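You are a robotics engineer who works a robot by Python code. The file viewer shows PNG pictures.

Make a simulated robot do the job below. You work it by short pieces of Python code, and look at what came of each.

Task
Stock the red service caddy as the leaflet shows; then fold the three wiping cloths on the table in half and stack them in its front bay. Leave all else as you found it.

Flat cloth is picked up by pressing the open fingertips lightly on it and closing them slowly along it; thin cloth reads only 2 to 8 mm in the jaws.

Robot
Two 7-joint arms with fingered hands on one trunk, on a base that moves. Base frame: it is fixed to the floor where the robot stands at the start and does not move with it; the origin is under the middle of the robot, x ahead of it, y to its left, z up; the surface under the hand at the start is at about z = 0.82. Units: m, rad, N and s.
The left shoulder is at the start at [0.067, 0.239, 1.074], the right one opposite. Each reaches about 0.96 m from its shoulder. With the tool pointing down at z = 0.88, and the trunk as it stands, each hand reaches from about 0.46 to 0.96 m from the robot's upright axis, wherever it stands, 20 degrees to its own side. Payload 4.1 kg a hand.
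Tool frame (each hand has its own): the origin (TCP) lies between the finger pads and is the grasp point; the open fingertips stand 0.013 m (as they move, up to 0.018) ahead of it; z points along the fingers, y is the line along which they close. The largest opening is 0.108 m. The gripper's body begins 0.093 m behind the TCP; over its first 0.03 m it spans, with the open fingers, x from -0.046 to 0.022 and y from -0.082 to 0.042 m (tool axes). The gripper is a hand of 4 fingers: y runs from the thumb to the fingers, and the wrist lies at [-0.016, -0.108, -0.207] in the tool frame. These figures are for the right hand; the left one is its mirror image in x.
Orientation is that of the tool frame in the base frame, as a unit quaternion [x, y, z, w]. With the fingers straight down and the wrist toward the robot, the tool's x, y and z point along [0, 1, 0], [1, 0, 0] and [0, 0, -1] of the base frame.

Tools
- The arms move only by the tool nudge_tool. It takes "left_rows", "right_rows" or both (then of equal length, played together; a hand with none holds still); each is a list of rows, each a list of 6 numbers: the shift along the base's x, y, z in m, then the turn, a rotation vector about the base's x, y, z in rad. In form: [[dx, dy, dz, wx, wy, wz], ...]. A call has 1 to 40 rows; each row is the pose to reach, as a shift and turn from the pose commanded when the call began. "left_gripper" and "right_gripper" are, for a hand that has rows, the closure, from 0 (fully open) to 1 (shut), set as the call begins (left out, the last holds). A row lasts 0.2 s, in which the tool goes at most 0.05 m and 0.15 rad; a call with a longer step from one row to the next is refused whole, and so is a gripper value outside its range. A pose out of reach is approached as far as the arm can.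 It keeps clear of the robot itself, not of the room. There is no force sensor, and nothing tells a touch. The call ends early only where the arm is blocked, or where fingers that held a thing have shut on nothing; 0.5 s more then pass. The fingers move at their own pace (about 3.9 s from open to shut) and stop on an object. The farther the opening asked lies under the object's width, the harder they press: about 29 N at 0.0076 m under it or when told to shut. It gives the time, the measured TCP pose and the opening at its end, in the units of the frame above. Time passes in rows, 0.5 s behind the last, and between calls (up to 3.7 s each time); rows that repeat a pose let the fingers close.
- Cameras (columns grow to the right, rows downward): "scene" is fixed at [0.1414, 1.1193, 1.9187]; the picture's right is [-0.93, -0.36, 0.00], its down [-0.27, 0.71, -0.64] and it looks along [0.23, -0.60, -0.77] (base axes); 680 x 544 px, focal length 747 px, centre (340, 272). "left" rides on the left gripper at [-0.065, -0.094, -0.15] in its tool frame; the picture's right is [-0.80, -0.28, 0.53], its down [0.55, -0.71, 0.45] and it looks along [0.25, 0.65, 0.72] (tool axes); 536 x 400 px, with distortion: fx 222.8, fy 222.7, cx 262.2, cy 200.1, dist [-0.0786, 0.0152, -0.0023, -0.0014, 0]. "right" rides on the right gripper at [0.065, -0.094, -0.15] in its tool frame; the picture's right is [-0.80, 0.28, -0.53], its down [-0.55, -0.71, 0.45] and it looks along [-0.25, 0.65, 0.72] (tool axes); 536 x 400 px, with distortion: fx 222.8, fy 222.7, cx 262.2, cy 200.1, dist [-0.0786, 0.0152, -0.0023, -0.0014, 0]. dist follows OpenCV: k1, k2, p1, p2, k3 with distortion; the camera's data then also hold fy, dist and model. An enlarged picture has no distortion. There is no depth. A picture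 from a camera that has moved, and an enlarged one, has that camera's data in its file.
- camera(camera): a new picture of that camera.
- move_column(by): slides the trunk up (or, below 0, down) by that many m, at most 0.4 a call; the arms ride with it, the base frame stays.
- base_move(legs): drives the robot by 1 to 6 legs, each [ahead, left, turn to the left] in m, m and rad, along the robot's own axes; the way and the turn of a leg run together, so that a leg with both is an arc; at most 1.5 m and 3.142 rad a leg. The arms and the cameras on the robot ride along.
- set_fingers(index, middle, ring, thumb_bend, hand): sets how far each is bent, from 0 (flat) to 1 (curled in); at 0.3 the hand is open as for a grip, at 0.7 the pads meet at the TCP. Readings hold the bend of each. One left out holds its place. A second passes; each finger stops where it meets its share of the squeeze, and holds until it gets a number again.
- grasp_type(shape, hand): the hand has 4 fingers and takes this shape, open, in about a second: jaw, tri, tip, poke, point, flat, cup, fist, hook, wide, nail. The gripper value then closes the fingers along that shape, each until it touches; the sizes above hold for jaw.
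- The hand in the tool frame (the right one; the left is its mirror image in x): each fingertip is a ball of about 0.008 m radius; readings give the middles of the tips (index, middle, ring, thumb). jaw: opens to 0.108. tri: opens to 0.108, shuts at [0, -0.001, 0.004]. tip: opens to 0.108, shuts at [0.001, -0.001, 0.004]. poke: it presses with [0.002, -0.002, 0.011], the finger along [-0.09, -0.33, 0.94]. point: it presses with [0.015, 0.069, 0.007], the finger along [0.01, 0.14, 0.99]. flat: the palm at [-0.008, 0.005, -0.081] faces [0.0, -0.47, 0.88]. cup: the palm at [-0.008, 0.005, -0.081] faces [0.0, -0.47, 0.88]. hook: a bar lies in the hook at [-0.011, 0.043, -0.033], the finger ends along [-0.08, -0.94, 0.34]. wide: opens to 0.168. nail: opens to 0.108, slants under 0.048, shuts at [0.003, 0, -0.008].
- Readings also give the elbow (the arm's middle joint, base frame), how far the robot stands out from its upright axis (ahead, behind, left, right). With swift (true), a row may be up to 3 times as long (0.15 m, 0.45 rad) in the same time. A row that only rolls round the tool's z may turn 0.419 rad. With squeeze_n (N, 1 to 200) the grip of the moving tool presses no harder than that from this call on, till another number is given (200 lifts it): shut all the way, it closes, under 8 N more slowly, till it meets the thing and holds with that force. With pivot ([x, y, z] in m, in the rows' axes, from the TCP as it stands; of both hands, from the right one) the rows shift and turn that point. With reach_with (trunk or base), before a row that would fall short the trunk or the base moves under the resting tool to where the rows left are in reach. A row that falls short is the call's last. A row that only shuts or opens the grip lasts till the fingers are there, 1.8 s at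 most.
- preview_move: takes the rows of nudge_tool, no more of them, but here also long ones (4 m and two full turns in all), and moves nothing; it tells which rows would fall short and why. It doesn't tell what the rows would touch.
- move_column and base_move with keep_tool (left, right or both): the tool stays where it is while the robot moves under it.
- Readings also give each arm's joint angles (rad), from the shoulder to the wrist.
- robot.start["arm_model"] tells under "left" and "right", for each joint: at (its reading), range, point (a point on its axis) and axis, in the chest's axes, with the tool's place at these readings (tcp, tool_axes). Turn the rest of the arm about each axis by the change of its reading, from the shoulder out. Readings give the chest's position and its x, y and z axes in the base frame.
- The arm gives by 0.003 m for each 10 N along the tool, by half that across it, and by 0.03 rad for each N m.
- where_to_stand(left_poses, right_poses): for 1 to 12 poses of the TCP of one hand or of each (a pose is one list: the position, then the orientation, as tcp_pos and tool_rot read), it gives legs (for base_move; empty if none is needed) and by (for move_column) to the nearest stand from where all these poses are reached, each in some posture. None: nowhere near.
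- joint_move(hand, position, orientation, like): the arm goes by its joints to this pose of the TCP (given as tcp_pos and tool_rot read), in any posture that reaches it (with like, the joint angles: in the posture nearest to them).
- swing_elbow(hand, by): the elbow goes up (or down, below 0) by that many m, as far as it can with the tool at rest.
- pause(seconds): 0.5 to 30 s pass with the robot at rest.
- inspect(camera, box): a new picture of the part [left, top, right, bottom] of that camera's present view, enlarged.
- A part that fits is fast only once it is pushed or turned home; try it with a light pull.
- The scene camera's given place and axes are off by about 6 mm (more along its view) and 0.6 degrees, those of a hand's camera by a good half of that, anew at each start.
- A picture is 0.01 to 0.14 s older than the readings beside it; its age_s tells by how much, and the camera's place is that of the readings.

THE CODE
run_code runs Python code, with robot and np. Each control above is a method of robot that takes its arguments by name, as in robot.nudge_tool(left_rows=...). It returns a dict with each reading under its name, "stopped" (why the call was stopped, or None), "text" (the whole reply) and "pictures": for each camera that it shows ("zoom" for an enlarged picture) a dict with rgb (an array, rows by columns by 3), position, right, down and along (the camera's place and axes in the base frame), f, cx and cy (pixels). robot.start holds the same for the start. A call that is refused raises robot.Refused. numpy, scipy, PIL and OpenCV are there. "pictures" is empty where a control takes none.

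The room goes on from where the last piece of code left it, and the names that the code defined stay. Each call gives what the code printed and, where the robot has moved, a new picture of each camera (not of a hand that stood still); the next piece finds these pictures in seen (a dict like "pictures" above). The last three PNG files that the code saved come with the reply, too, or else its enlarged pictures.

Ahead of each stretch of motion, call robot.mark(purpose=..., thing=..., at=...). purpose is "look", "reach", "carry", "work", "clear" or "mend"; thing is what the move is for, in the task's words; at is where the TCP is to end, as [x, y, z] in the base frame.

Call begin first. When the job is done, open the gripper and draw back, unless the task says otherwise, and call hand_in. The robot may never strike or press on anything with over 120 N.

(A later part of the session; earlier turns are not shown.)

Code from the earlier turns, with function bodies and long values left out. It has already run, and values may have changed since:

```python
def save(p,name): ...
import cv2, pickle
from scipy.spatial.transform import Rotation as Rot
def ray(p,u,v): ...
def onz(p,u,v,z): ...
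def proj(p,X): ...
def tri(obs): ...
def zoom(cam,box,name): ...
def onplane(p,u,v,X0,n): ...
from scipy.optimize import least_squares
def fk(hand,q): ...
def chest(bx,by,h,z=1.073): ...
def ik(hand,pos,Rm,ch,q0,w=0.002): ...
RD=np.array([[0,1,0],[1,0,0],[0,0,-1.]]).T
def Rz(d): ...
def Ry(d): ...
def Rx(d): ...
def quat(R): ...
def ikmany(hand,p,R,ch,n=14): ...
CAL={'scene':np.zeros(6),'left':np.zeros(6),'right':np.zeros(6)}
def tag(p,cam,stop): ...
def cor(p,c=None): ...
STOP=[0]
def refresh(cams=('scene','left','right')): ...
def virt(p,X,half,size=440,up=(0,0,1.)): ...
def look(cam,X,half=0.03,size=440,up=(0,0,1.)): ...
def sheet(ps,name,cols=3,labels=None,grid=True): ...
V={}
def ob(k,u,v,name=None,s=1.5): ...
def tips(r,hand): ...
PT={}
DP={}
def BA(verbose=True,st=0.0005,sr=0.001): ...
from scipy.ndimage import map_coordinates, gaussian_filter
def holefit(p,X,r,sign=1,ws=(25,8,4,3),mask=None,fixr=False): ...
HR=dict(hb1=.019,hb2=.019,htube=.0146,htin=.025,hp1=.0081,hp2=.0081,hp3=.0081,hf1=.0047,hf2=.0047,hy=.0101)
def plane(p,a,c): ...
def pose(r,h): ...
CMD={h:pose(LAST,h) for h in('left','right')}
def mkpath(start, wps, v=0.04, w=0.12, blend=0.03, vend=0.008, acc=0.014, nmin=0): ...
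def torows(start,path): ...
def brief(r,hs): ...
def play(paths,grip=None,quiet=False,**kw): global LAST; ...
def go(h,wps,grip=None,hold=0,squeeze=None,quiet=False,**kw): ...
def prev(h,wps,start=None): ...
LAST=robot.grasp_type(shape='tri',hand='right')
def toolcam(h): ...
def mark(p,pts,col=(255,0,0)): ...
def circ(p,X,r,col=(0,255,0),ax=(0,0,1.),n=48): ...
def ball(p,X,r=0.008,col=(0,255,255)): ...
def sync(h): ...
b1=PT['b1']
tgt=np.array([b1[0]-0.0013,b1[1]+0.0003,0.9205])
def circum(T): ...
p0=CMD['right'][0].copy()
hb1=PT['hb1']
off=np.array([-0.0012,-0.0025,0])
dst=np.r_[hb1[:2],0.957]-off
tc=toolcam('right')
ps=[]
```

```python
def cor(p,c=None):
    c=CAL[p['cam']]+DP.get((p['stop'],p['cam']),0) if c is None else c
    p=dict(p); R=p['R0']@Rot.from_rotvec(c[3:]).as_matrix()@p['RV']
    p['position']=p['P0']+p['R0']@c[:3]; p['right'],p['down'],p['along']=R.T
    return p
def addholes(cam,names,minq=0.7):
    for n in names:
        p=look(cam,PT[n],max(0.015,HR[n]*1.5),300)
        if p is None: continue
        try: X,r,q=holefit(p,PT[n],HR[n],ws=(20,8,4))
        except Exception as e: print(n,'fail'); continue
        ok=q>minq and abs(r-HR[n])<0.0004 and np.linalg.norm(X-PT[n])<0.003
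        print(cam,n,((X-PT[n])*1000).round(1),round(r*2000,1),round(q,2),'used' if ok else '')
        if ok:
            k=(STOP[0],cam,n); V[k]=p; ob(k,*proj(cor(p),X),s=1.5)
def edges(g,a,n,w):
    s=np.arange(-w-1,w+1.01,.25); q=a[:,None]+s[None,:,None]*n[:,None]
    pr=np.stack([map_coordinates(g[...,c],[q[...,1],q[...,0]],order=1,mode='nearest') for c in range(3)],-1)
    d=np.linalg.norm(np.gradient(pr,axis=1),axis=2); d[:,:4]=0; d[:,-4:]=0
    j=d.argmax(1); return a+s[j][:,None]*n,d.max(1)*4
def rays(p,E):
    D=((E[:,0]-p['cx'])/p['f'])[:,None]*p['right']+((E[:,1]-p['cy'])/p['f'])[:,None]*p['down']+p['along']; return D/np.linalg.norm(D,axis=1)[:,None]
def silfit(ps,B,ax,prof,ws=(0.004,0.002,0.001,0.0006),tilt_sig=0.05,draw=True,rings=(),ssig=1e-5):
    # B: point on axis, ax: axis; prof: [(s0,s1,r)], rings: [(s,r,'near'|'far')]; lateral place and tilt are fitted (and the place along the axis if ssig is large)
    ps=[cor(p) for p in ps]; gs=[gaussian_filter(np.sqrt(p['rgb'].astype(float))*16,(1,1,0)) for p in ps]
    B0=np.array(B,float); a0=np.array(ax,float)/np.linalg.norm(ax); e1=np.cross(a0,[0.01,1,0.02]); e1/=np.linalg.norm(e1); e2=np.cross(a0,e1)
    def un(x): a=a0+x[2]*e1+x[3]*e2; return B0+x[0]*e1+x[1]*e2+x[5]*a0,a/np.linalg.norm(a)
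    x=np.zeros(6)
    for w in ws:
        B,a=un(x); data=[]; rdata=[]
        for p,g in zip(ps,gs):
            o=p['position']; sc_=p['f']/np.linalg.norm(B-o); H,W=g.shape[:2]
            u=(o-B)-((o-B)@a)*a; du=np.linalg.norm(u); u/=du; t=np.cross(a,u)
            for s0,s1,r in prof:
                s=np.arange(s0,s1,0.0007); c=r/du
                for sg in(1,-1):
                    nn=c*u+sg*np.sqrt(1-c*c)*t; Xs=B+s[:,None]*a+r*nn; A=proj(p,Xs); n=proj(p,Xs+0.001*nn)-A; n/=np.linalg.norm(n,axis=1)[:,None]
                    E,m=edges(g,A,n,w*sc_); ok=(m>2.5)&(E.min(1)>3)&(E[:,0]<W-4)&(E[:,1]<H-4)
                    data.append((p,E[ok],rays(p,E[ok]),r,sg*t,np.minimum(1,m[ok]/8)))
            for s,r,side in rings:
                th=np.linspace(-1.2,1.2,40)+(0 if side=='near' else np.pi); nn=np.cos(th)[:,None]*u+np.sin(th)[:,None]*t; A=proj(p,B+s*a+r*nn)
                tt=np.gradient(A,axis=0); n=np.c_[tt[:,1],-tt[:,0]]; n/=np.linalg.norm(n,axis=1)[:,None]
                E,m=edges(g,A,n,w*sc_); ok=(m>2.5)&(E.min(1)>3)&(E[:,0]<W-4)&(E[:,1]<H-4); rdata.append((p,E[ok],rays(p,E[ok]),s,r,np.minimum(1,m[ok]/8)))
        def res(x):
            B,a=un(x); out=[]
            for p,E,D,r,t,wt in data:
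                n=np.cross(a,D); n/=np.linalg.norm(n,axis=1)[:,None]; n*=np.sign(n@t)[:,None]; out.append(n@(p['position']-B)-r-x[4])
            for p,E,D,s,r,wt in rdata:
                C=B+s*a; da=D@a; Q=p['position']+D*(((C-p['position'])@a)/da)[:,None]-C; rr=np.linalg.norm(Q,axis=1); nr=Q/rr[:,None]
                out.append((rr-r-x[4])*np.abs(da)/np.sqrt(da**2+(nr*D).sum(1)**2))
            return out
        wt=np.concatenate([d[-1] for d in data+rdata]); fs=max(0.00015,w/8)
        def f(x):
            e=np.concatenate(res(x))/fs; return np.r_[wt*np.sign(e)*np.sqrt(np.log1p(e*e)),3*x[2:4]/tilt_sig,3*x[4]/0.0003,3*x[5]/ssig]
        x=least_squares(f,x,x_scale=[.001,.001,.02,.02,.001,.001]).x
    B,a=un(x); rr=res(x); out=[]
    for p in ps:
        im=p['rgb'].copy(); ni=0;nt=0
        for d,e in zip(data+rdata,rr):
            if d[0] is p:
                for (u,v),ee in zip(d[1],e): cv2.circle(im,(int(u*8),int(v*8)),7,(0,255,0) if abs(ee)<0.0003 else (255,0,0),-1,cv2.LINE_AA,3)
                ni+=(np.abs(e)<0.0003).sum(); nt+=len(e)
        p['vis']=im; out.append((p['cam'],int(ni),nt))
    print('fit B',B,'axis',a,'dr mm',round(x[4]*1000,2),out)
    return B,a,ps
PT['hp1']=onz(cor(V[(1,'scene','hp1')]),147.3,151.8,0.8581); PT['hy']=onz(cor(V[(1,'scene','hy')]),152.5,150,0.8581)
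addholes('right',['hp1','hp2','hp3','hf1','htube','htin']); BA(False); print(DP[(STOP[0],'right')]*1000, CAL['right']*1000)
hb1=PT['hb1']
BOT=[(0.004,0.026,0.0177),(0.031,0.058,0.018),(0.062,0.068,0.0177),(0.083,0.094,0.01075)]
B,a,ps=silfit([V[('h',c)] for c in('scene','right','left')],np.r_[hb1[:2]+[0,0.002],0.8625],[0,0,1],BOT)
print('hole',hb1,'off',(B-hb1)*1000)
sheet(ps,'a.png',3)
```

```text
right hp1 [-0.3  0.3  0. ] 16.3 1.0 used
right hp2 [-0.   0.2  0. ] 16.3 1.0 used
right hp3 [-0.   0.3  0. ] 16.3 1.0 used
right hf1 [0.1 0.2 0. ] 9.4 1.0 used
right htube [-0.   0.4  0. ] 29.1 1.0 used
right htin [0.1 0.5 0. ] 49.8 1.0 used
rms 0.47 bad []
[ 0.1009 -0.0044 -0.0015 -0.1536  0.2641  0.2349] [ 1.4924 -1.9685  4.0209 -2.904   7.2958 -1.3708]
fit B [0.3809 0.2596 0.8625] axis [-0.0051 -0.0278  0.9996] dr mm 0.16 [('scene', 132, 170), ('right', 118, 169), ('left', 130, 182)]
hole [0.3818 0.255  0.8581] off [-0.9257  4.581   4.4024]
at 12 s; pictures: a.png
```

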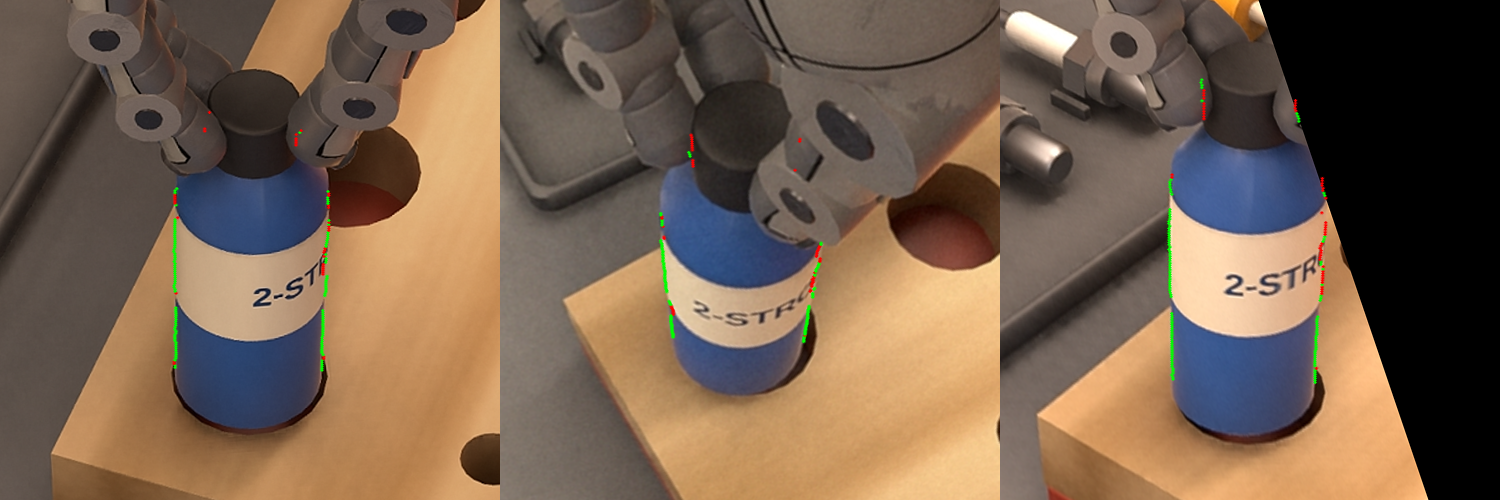

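```python
def aim(h,B,a,T,up=(0,0,1.)):
    p,R=toolcam(h); c=np.cross(a,up); s=np.linalg.norm(c); dR=Rot.from_rotvec(c/s*np.arctan2(s,np.dot(a,up))).as_matrix()
    return np.array(T)+dR@(p-B),dR@R
def intool(h,B,a):
    p,R=toolcam(h); return R.T@(B-p),R.T@a
def inworld(h,Bt,at):
    p,R=toolcam(h); return p+R@Bt,R@at
CMD['right']=toolcam('right'); Bt,at=intool('right',B,a)
p,R=aim('right',B,a,hb1+[0,0,0.002])
go('right',[(p,R)],v=0.01,quiet=True); refresh()
B,a=inworld('right',Bt,at); print('predicted',(B-hb1)*1000,a)
B,a,ps=silfit([look(c,[hb1[0],hb1[1],0.9],0.06,500) for c in('scene','right','left')],B,a,BOT[:3],ws=(0.0015,0.001,0.0006))
print((B-hb1)*1000); sheet(ps,'a.png',3)
```

```text
predicted [0.1535 0.5894 1.7467] [ 0.0043 -0.0018  1.    ]
fit B [0.3819 0.2559 0.8598] axis [ 0.0031 -0.0004  1.    ] dr mm 0.1 [('scene', 127, 156), ('right', 97, 151), ('left', 117, 159)]
[0.0517 0.8731 1.7477]
at 13 s; pictures: scene, a.png
```

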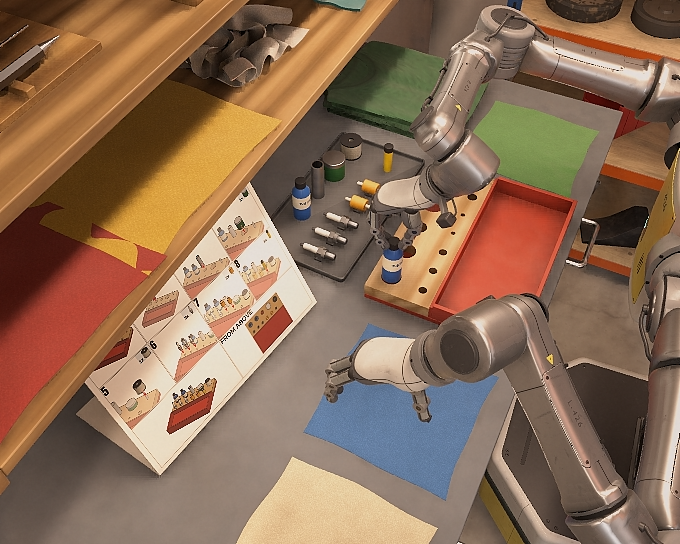

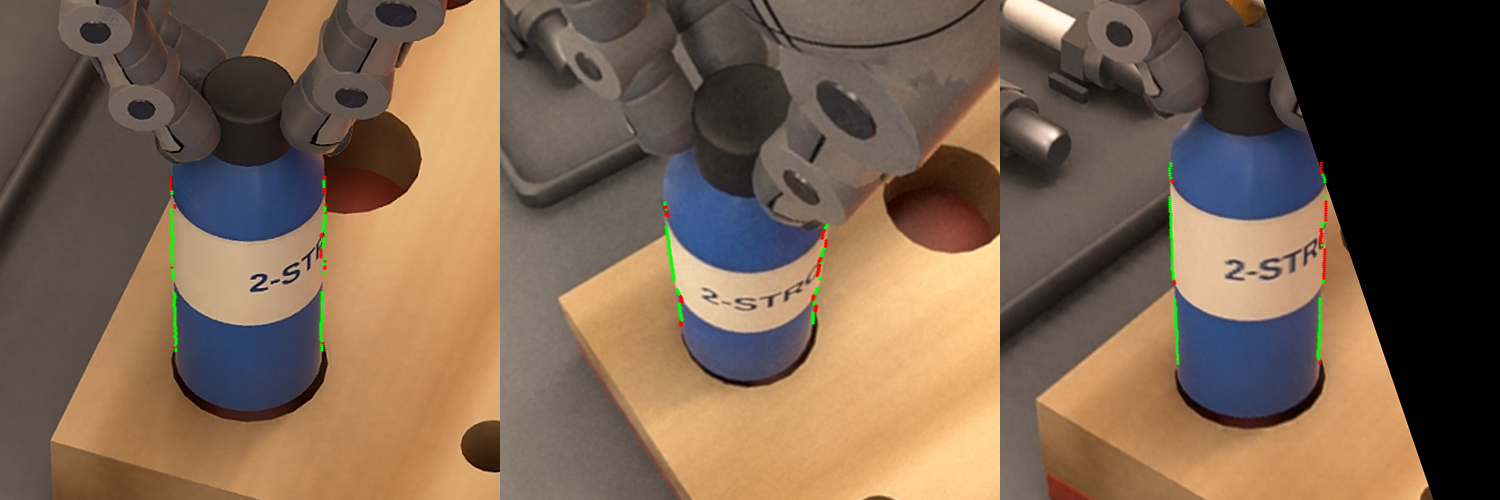

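```python
Bt,at=intool('right',B,a)
p,R=CMD['right']; p1=p+[0,-0.0007,-0.002]; p2=p1+[0,0,-0.0243]
go('right',[(p1,R),(p2,R)],v=0.007,blend=0.001); refresh()
B,a=inworld('right',Bt,at); print('predicted',(B-hb1)*1000,a)
RB=[(0.0297,0.018,'near'),(0.0597,0.018,'near')]
B,a,ps=silfit([look(c,[hb1[0],hb1[1],0.88],0.06,500) for c in('scene','right','left')],B,a,BOT[1:3],ws=(0.002,0.001,0.0006),rings=RB,ssig=0.005)
print((B-hb1)*1000); sheet(ps,'a.png',3)
B_,a_,_=silfit([look(c,PT['b2']-[0,0,0.045],0.06,500) for c in('scene','left')],PT['b2']-[0,0,0.096],[0,0,1],BOT[:3],ws=(0.002,0.001,0.0006),rings=RB,ssig=0.005)
```

```text
t 14.4 stopped: None
right tcp [0.3842 0.2549 0.9281] err mm [0.6 0.  0.2] rot err [ 2.  4. -7.] w 0.0141 bend [0.69, 0.67, 1.0, 0.61] 
  tips [[0.0101, 0.0094, 0.0039], [-0.0092, 0.0124, 0.0042], [-0.0272, -0.0055, -0.0713], [0.0003, -0.0184, 0.0017]] 
  q [1.723, 0.316, -1.216, 1.578, -2.063, 1.662, -1.576] elb [0.31, -0.088, 1.156]
predicted [  0.2617  -0.0979 -24.2483] [ 0.0025 -0.0011  1.    ]
fit B [0.3807 0.2548 0.8383] axis [ 0.0252 -0.0148  0.9996] dr mm 0.27 [('scene', 122, 167), ('right', 106, 166), ('left', 154, 176)]
[ -1.1222  -0.2522 -19.8276]
fit B [0.6152 0.1395 0.8288] axis [ 0.0013 -0.0081  1.    ] dr mm 0.24 [('scene', 227, 240), ('left', 194, 240)]
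at 14 s; pictures: scene, right, a.png
```

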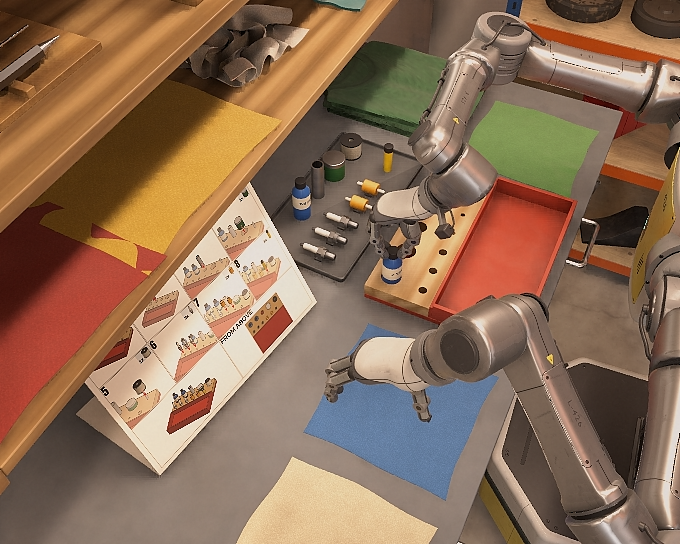

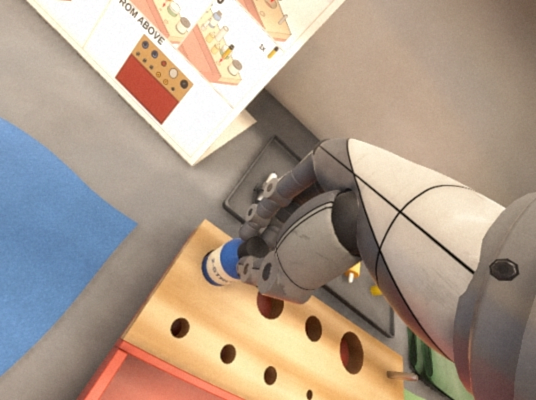

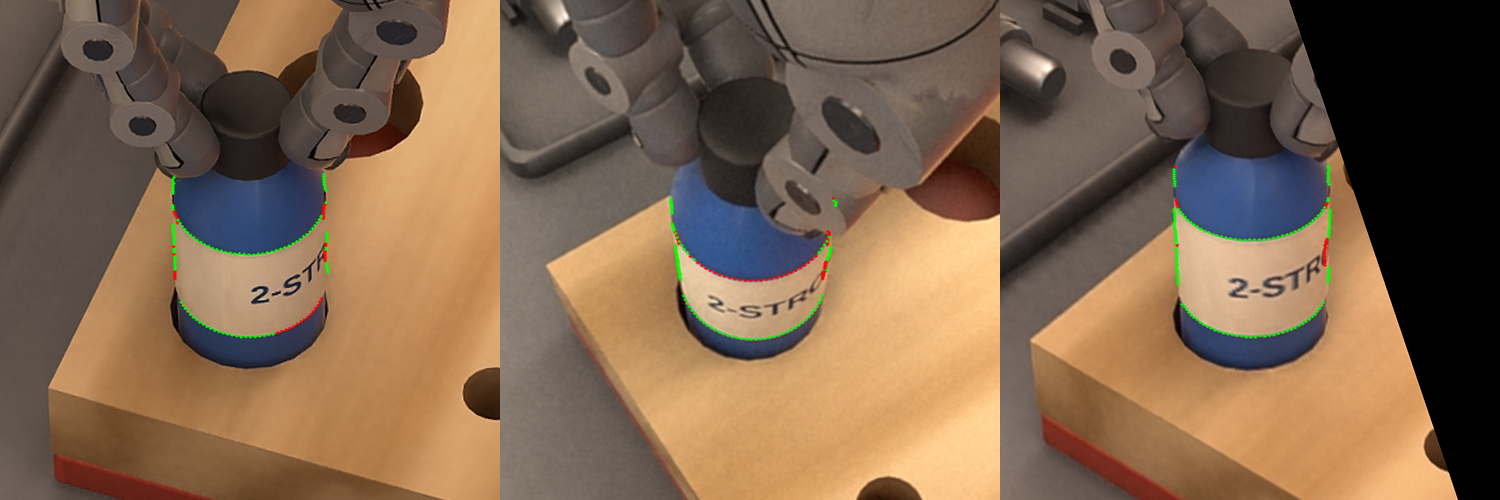

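```python
def release(h,g,rows=4):
    return play({h:[CMD[h]]*rows},{h:g},quiet=True)
p=CMD['right'][0].copy()
robot.mark(purpose='clear',thing='first oil bottle',at=[float(p[0]),float(p[1]),0.958])
release('right',0.55,3); print(LAST['right_width'])
b2=PT['b2']; tgt=np.array([b2[0],b2[1]+0.0012,0.9205])
robot.mark(purpose='reach',thing='second oil bottle',at=[float(x) for x in tgt])
go('right',[(np.r_[p[:2],0.96],RD,0.025),(np.r_[tgt[:2],0.955],RD),(tgt,RD,0.015)],blend=0.016)
sync('right'); print(CMD['right'][0]-tgt)
ps=[look(c,b2,0.05,450) for c in('scene','right')]+[look('scene',hb1+[0,0,0.03],0.06,450)]
for q in ps[:2]: circ(q,b2,0.01075)
sheet(ps,'a.png',3)
```

```text
0.049
t 19.2 stopped: None
right tcp [0.6155 0.1408 0.9206] err mm [0.6 0.1 0.1] rot err [-1.  4. -3.] w 0.049 bend [0.52, 0.52, 0.95, 0.51] 
  tips [[0.0093, 0.0323, 0.0039], [-0.0093, 0.032, 0.0037], [-0.0266, -0.0081, -0.0603], [-0.0036, -0.0325, 0.0033]] 
  q [1.595, 0.445, -1.18, 1.019, -2.077, 1.286, -2.199] elb [0.316, -0.151, 1.124]
[0.0007 0.0001 0.    ]
at 19 s; pictures: scene, right, a.png
```

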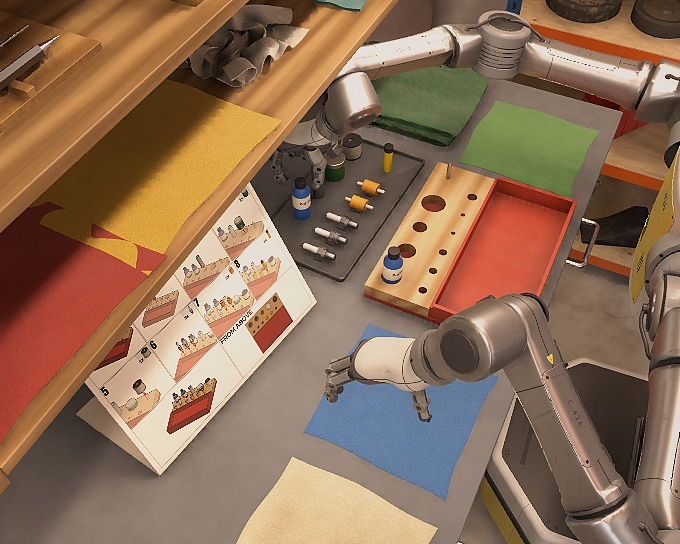

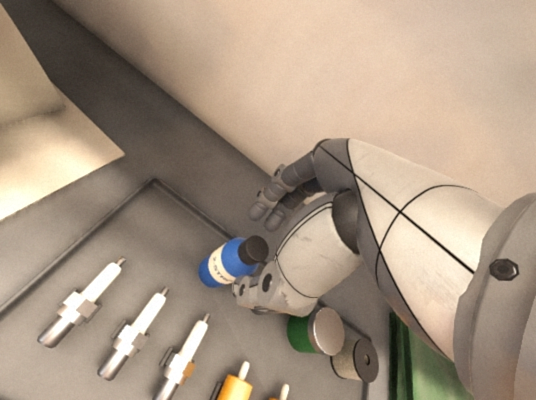

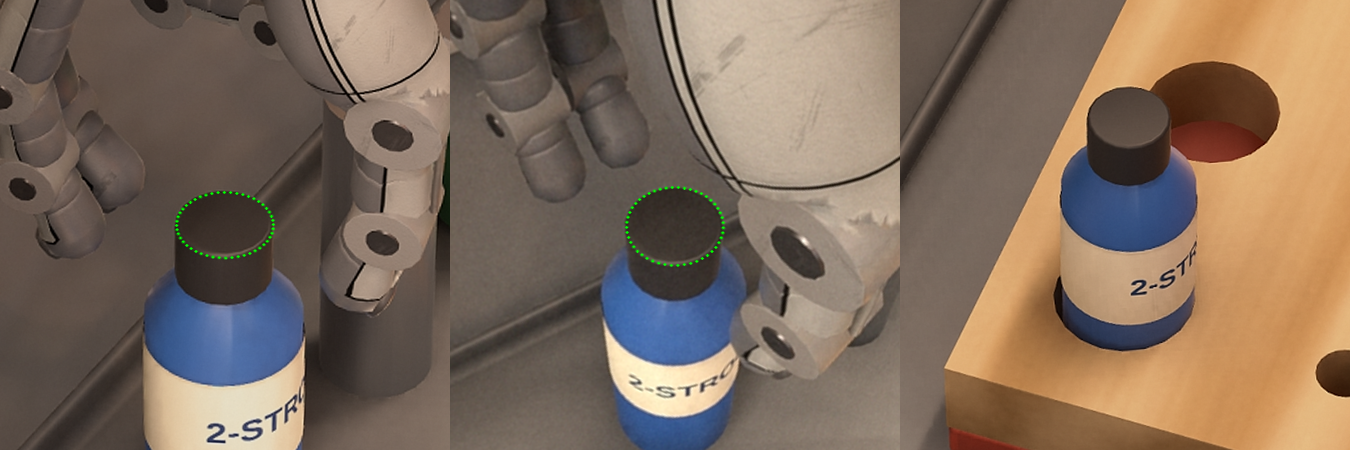

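```python
go('right',[(CMD['right'][0],CMD['right'][1])],grip=1.0,squeeze=15,hold=1)
p0=CMD['right'][0].copy(); hb2=PT['hb2']; off=np.array([-0.0015,0.0,0])
dst=np.r_[hb2[:2],0.957]-off
robot.mark(purpose='carry',thing='second oil bottle',at=[float(dst[0]),float(dst[1]),0.929])
go('right',[(np.r_[p0[:2],0.964],RD,0.02),(np.r_[dst[:2],0.964],RD),(dst,RD)],blend=0.018)
sync('right')
addholes('right',['hp1','hp2','hp3','hf1','hf2','htin']); BA(False); hb2=PT['hb2']
BOT=[(0.004,0.03,0.0178),(0.034,0.061,0.0181),(0.065,0.070,0.0178)]
B,a,ps=silfit([look(c,[hb2[0],hb2[1],0.9],0.06,500) for c in('scene','right')],np.r_[hb2[:2],0.8625],[0,0,1],BOT)
for q in ps: circ(q,hb2,0.019,(0,255,255))
print((B-hb2)*1000); sheet(ps,'a.png',2)
```

```text
t 21.7 stopped: None
right tcp [0.6151 0.1404 0.9202] err mm [-0.5 -0.4 -0.3] rot err [-0.  1.  2.] w 0.0133 bend [0.7, 0.66, 0.99, 0.62] 
  tips [[0.0085, 0.0081, 0.0042], [-0.0091, 0.0125, 0.0045], [-0.0265, -0.0074, -0.0656], [-0.0009, -0.0181, 0.0027]] 
  q [1.593, 0.447, -1.18, 1.023, -2.077, 1.288, -2.197] elb [0.316, -0.152, 1.124]
t 24.4 stopped: None
right tcp [0.3781 0.1829 0.9577] err mm [ 0.1 -0.4  0.7] rot err [ 1. -4.  3.] w 0.0125 bend [0.7, 0.66, 1.0, 0.61] 
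  tips [[0.0085, 0.0081, 0.0042], [-0.0091, 0.0125, 0.0045], [-0.0267, -0.0053, -0.0707], [-0.0001, -0.0183, 0.0024]] 
  q [1.696, 0.518, -1.166, 1.791, -2.019, 1.679, -1.571] elb [0.308, -0.166, 1.17]
right hp1 [-0.3 -0.1  0. ] 16.3 1.0 used
right hp2 [-0.3 -0.1  0. ] 16.3 1.0 used
right hp3 [-0.2 -0.1  0. ] 16.3 1.0 used
right hf1 [-0.2 -0.1  0. ] 9.4 1.0 used
right hf2 [-0.2 -0.2  0. ] 9.4 1.0 used
right htin [-0.1 -0.1  0. ] 49.9 1.0 used
rms 0.45 bad []
fit B [0.3752 0.1839 0.8625] axis [ 0.0075 -0.0399  0.9992] dr mm 0.08 [('scene', 155, 170), ('right', 109, 169)]
[-1.273   0.6213  4.476 ]
at 24 s; pictures: scene, right, a.png
```

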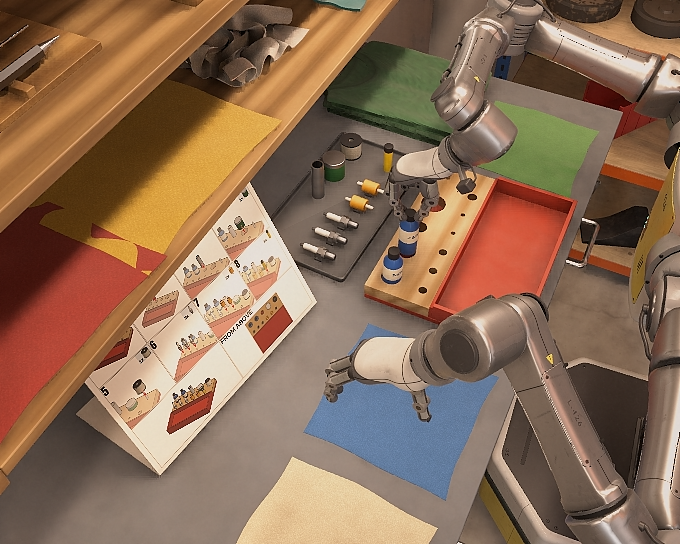

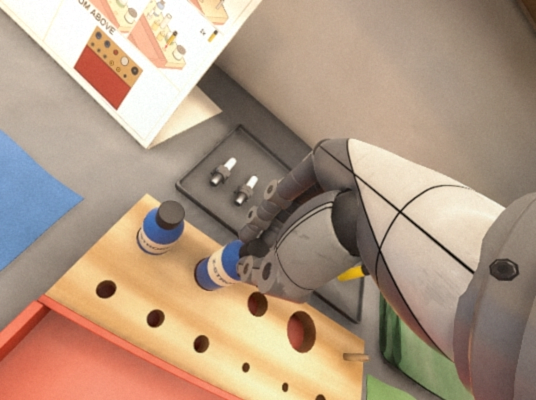

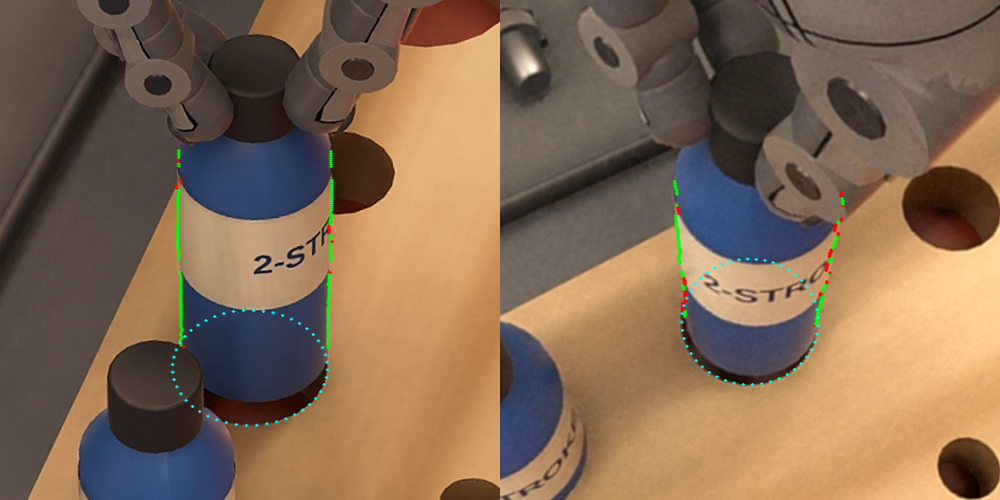

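```python
def insert(h,B,a,H,zend,over=0.0012,v=0.007):
    Bt,at=intool(h,B,a)
    p1,R=aim(h,B,a,np.r_[H[:2],H[2]+over]); p2=p1+[0,0,zend-H[2]-over]
    path=mkpath(CMD[h],[(p1,R)],v=0.006,w=0.03)+mkpath((p1,R),[(p1-[0,0,0.003],R,0.003),(p2,R)],v=v,blend=0.001)
    play({h:path}); refresh(); B,a=inworld(h,Bt,at); print('predicted',(B-H)*1000,a); return B,a
B[2]=0.8635
B,a=insert('right',B,a,hb2,0.8353)
RB=[(0.0327,0.0181,'near'),(0.0622,0.0181,'near')]
B,a,ps=silfit([look(c,[hb2[0],hb2[1],0.88],0.06,500) for c in('scene','right')],B,a,BOT[1:3],ws=(0.002,0.001,0.0006),rings=RB,ssig=0.005)
print((B-hb2)*1000); sheet(ps,'a.png',2)
```

```text
t 26.3 stopped: None
right tcp [0.3783 0.1865 0.9292] err mm [-0.3  0.5 -0.2] rot err [5. 8. 0.] w 0.0125 bend [0.7, 0.66, 1.0, 0.62] 
  tips [[0.0085, 0.0081, 0.0042], [-0.0091, 0.0125, 0.0045], [-0.0267, -0.0053, -0.0707], [-0.0001, -0.0183, 0.0024]] 
  q [1.679, 0.482, -1.213, 1.778, -2.056, 1.674, -1.559] elb [0.311, -0.155, 1.158]
predicted [ -0.831    0.995  -23.0124] [ 0.0073 -0.0044  1.    ]
fit B [0.375  0.1849 0.8363] axis [ 0.017  -0.0159  0.9997] dr mm 0.1 [('scene', 137, 168), ('right', 134, 164)]
[ -1.5026   1.6873 -21.7324]
at 26 s; pictures: scene, right, a.png
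```

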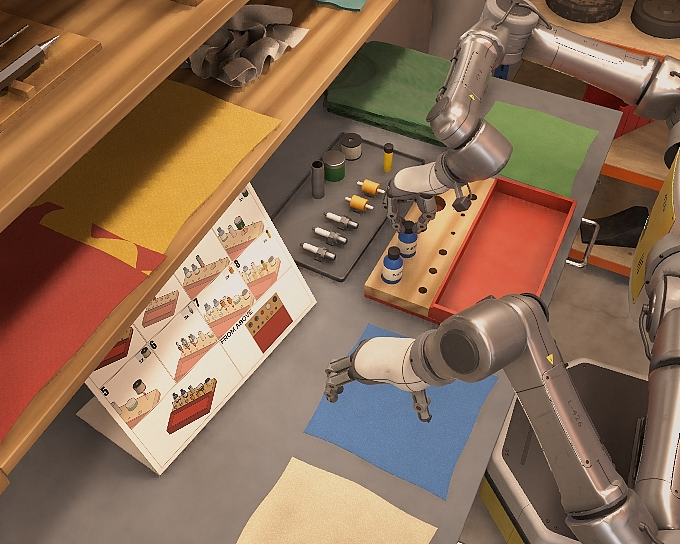

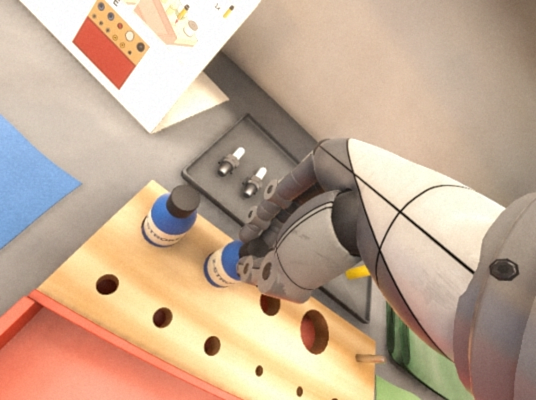

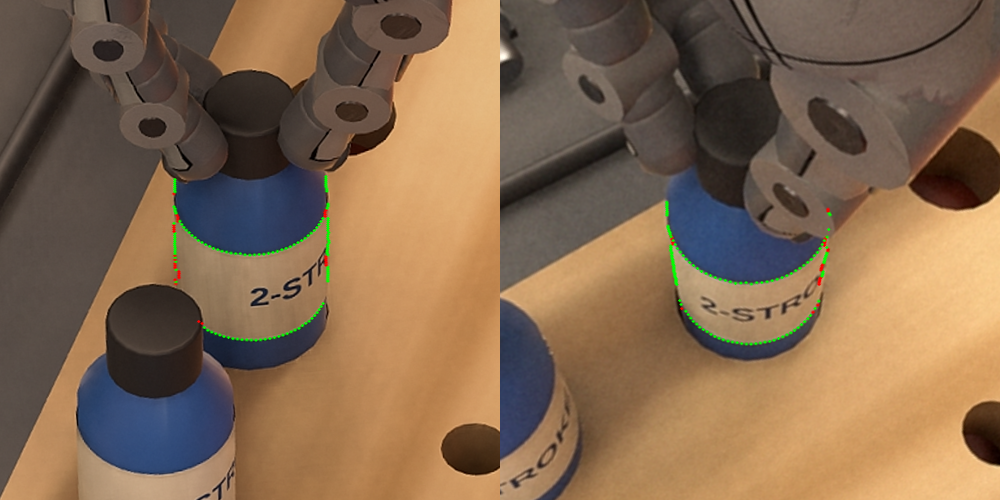

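```python
p=CMD['right'][0].copy()
robot.mark(purpose='clear',thing='second oil bottle',at=[float(p[0]),float(p[1]),0.958])
release('right',0.55,3); print(LAST['right_width'])
tb=PT['tube']; tgt=np.array([tb[0]-0.0003,tb[1]+0.0008,0.904])
robot.mark(purpose='reach',thing='steel tube',at=[float(x) for x in tgt])
go('right',[(np.r_[p[:2],0.96],RD,0.025),(np.r_[tgt[:2],0.945],RD),(tgt,RD,0.015)],blend=0.016)
sync('right'); print(CMD['right'][0]-tgt)
ps=[look(c,tb,0.05,450) for c in('scene','right')]+[look('scene',(hb1+hb2)/2+[0,0,0.03],0.08,450)]
for q in ps[:2]: circ(q,tb,0.01325)
sheet(ps,'a.png',3)
```

```text
0.049
t 31.1 stopped: None
right tcp [0.6065 0.0732 0.9033] err mm [-0.4  0.4 -0.7] rot err [ 1.  4. -1.] w 0.049 bend [0.52, 0.52, 0.95, 0.51] 
  tips [[0.0098, 0.032, 0.0035], [-0.0098, 0.0324, 0.0042], [-0.0269, -0.008, -0.0596], [-0.0038, -0.0333, 0.0036]] 
  q [1.518, 0.609, -1.18, 1.199, -2.075, 1.267, -2.19] elb [0.307, -0.219, 1.113]
[-0.0004  0.0004 -0.0006]
at 31 s; pictures: scene, right, a.png
```

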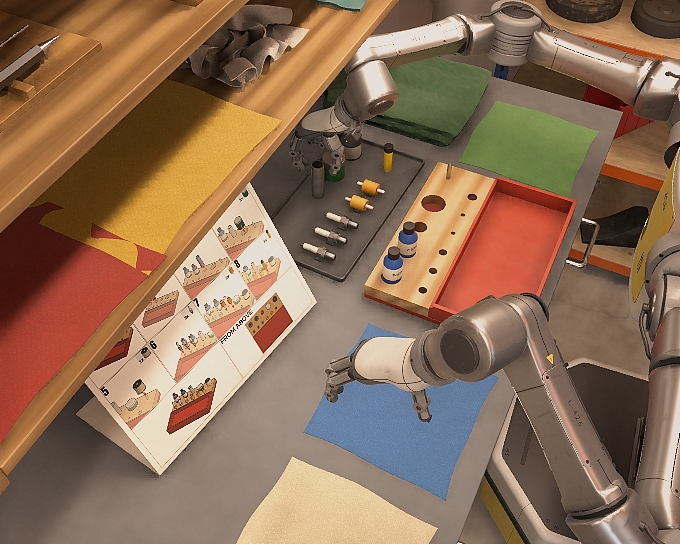

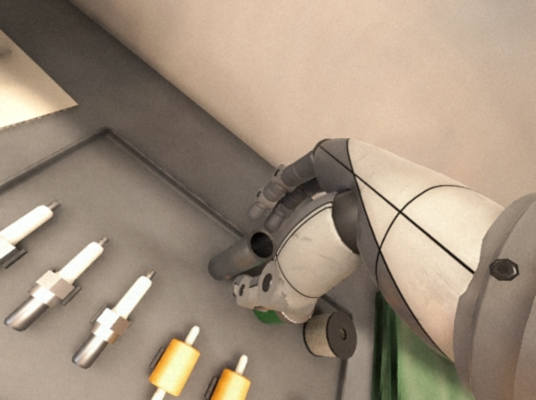

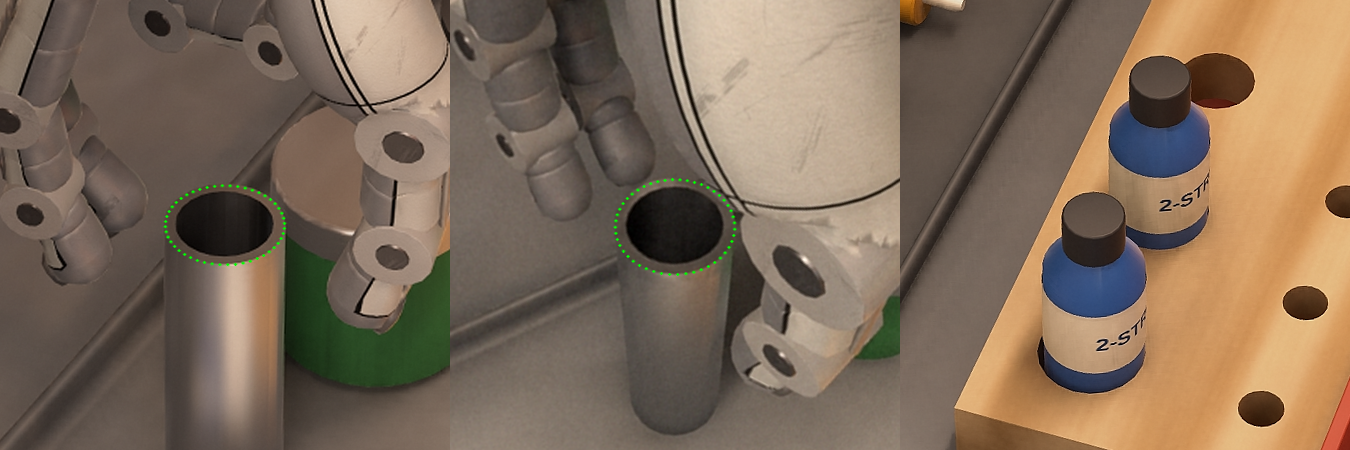

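```python
s=STOP[0]; sT=s
V[(s,'right','spool')]=look('right',PT['spool'],0.035,400)
for n in('p2','p3','f1'): V[(s,'right',n)]=look('right',(PT[n+'t']+PT.get(n+'b',PT[n+'t']-[0.064,-0.0075,0]))/2,0.0525,400)
sheet([V[k] for k in V if k[0]==s],'b.png',4)
go('right',[(CMD['right'][0],CMD['right'][1])],grip=1.0,squeeze=18,hold=1)
p0=CMD['right'][0].copy(); H=PT['htube']; off=np.array([-0.001,-0.001,0]); zg=p0[2]
dst=np.r_[H[:2],zg+0.037]-off
robot.mark(purpose='carry',thing='steel tube',at=[float(dst[0]),float(dst[1]),float(zg+0.009)])
go('right',[(np.r_[p0[:2],zg+0.047],RD,0.02),(np.r_[dst[:2],zg+0.047],RD),(dst,RD)],blend=0.018)
sync('right')
addholes('right',['hp2','hp3','hf1','hf2','hy']); BA(False); H=PT['htube']
TUBE=[(0.003,0.07,0.0131)]
zb=0.826+CMD['right'][0][2]-zg
B,a,ps=silfit([look(c,[H[0],H[1],0.9],0.06,500) for c in('scene','right')],np.r_[H[:2],zb],[0,0,1],TUBE)
for q in ps: circ(q,H,0.0146,(0,255,255)); circ(q,B+0.084*a,0.0105,(255,0,255))
print((B-H)*1000); sheet(ps,'a.png',2)
```

```text
t 33.2 stopped: None
right tcp [0.6065 0.0733 0.903 ] err mm [-0.1  0.1 -0.4] rot err [-1.  1.  1.] w 0.0182 bend [0.65, 0.63, 0.99, 0.62] 
  tips [[0.0099, 0.0138, 0.0041], [-0.0107, 0.0171, 0.0038], [-0.027, -0.0087, -0.0668], [-0.0006, -0.0176, 0.0026]] 
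  q [1.518, 0.609, -1.18, 1.199, -2.075, 1.267, -2.19] elb [0.307, -0.219, 1.112]
t 35.9 stopped: None
right tcp [0.3728 0.1142 0.941 ] err mm [ 0.5 -0.3  0.6] rot err [ 3.  3. -1.] w 0.0179 bend [0.65, 0.63, 1.0, 0.62] 
  tips [[0.0099, 0.0138, 0.0041], [-0.0089, 0.0176, 0.0037], [-0.0268, -0.0041, -0.0712], [-0.0011, -0.0185, 0.0034]] 
  q [1.62, 0.686, -1.164, 1.953, -2.019, 1.655, -1.576] elb [0.298, -0.235, 1.158]
right hp2 [-0.1  0.1  0. ] 16.3 1.0 used
right hp3 [-0.  0.  0.] 16.3 1.0 used
right hf1 [-0.  0.  0.] 9.4 1.0 used
right hf2 [0. 0. 0.] 9.4 1.0 used
right hy [ 0.2 -0.3  0. ] 20.3 1.0 used
rms 0.44 bad []
fit B [0.3723 0.1131 0.8636] axis [ 0.008  -0.0131  0.9999] dr mm 0.33 [('scene', 148, 168), ('right', 147, 171)]
[ 0.9133 -0.4114  5.7778]
at 36 s; pictures: scene, right, b.png, a.png
```

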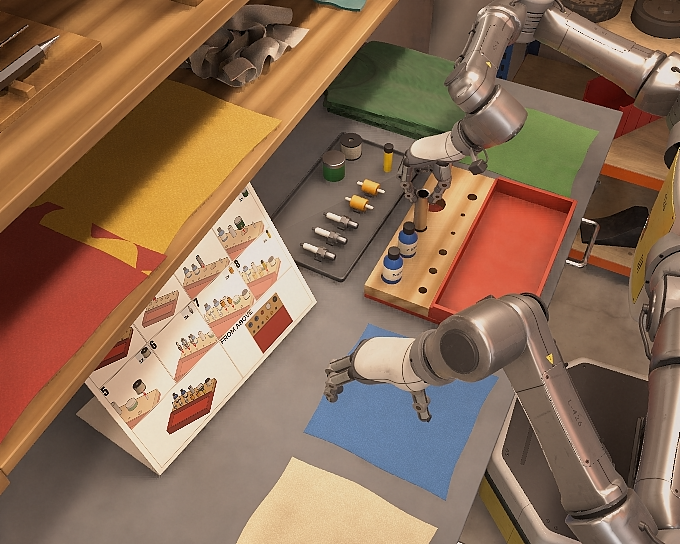

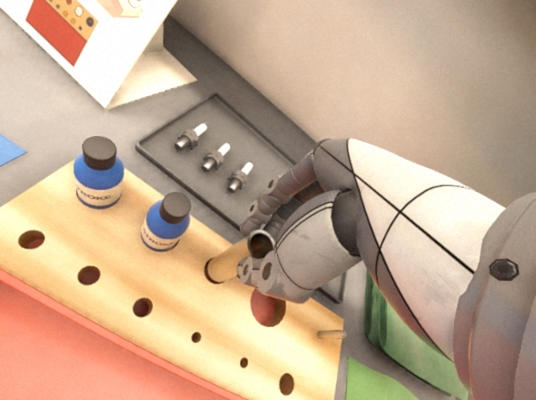

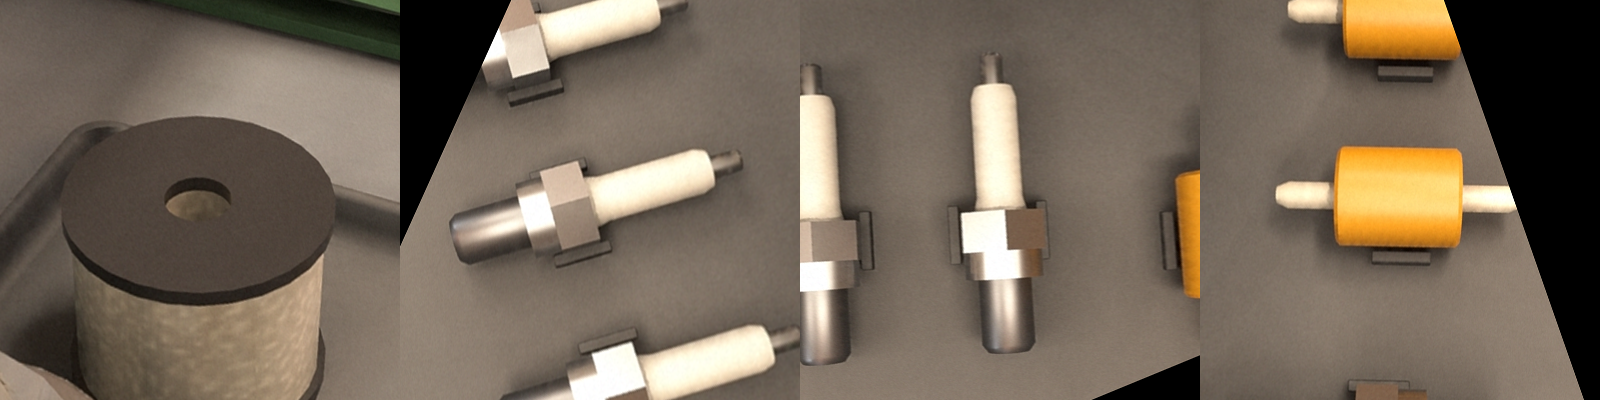

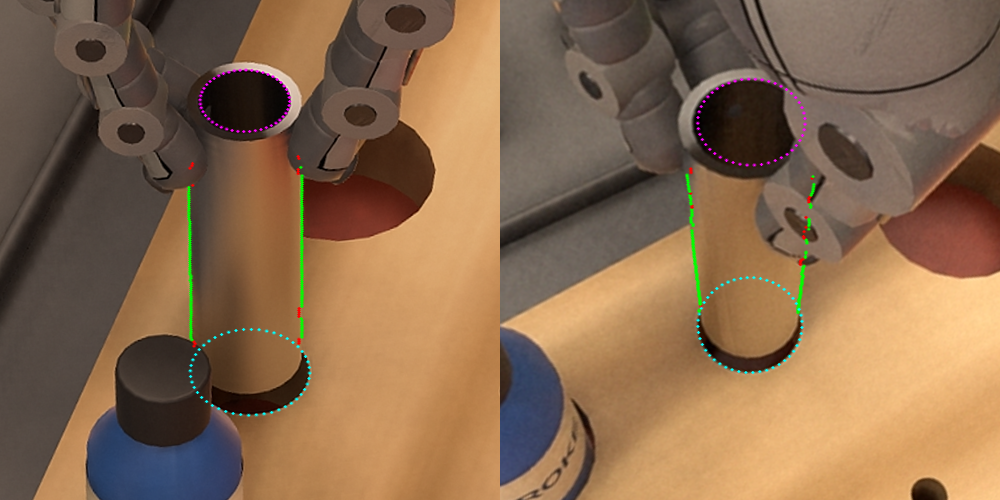

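```python
B,a=insert('right',B,a,H,0.8353)
ps=[look(c,[H[0],H[1],0.88],0.06,500) for c in('scene','right')]
for q in ps: circ(q,H,0.0146,(0,255,255)); circ(q,B+0.084*a,0.0105,(255,0,255))
sheet(ps,'a.png',2)
ob((sT,'right','spool'),198,202); ob((sT,'right','p3'),191,53,'p3t',2); ob((sT,'right','p3'),208,352,'p3b',2); ob((sT,'right','p2'),341,162,'p2t',2); ob((sT,'right','p2'),56,241,'p2b',2); ob((sT,'right','f1'),77,195,'f1t',2)
```

```text
t 37.6 stopped: None
right tcp [0.3706 0.1157 0.9117] err mm [-0.9  0.  -0.9] rot err [-1. -4. -1.] w 0.0179 bend [0.65, 0.63, 1.0, 0.62] 
  tips [[0.0099, 0.0138, 0.0041], [-0.0089, 0.0176, 0.0037], [-0.0268, -0.0041, -0.0712], [-0.0011, -0.0185, 0.0034]] 
  q [1.592, 0.66, -1.208, 1.974, -2.08, 1.649, -1.536] elb [0.302, -0.229, 1.144]
predicted [ -0.5693  -0.1183 -23.4488] [-0.0049  0.0013  1.    ]
at 38 s; pictures: scene, right, a.png
```

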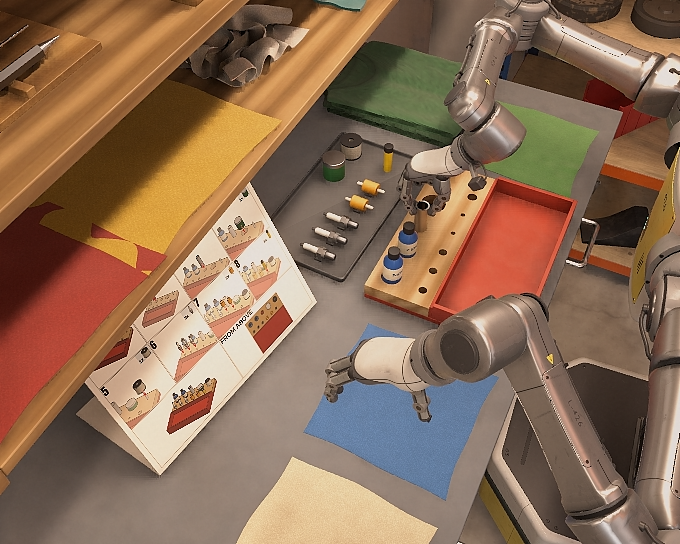

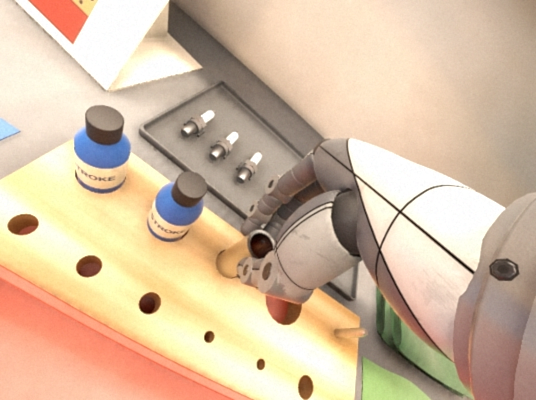

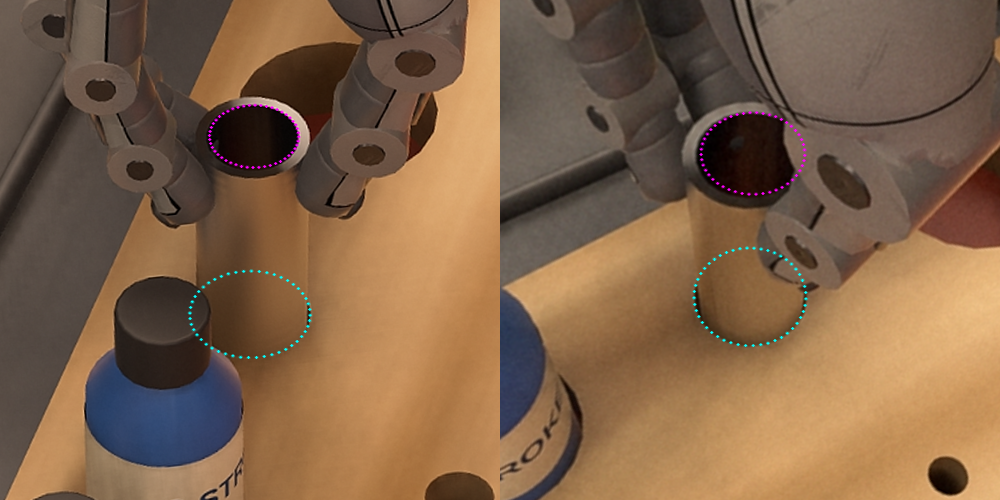

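```python
p=CMD['right'][0].copy()
robot.mark(purpose='clear',thing='steel tube',at=[float(p[0]),float(p[1]),0.948])
release('right',0.55,2); print(LAST['right_width'])
BA(False); tb=PT['tin']; tgt=np.array([tb[0]-0.0003,tb[1]+0.0015,0.8665])
robot.mark(purpose='reach',thing='green tin',at=[float(x) for x in tgt])
go('right',[(np.r_[p[:2],0.951],RD,0.025),(np.r_[0.44,0.085,0.945],RD),(np.r_[tgt[:2],0.91],RD),(tgt,RD,0.015)],blend=0.016,grip=0.33)
sync('right'); print(CMD['right'][0]-tgt)
ps=[look(c,tb,0.06,450) for c in('scene','right')]+[look('scene',H+[0,0,0.03],0.08,450)]
for q in ps[:2]: circ(q,tb,0.0243)
sheet(ps,'a.png',3)
```

```text
0.0483
rms 0.45 bad []
t 42.3 stopped: None
right tcp [0.5982 0.0046 0.8658] err mm [-0.6  0.3 -0.7] rot err [-3. -6. -3.] w 0.0706 bend [0.43, 0.43, 0.95, 0.45] 
  tips [[0.0099, 0.0449, 0.0043], [-0.0088, 0.044, 0.0042], [-0.0273, -0.0076, -0.0603], [-0.0048, -0.0444, 0.003]] 
  q [1.433, 0.754, -1.211, 1.332, -2.087, 1.194, -2.187] elb [0.288, -0.279, 1.096]
[-0.0004  0.0004 -0.0008]
at 42 s; pictures: scene, right, a.png
```

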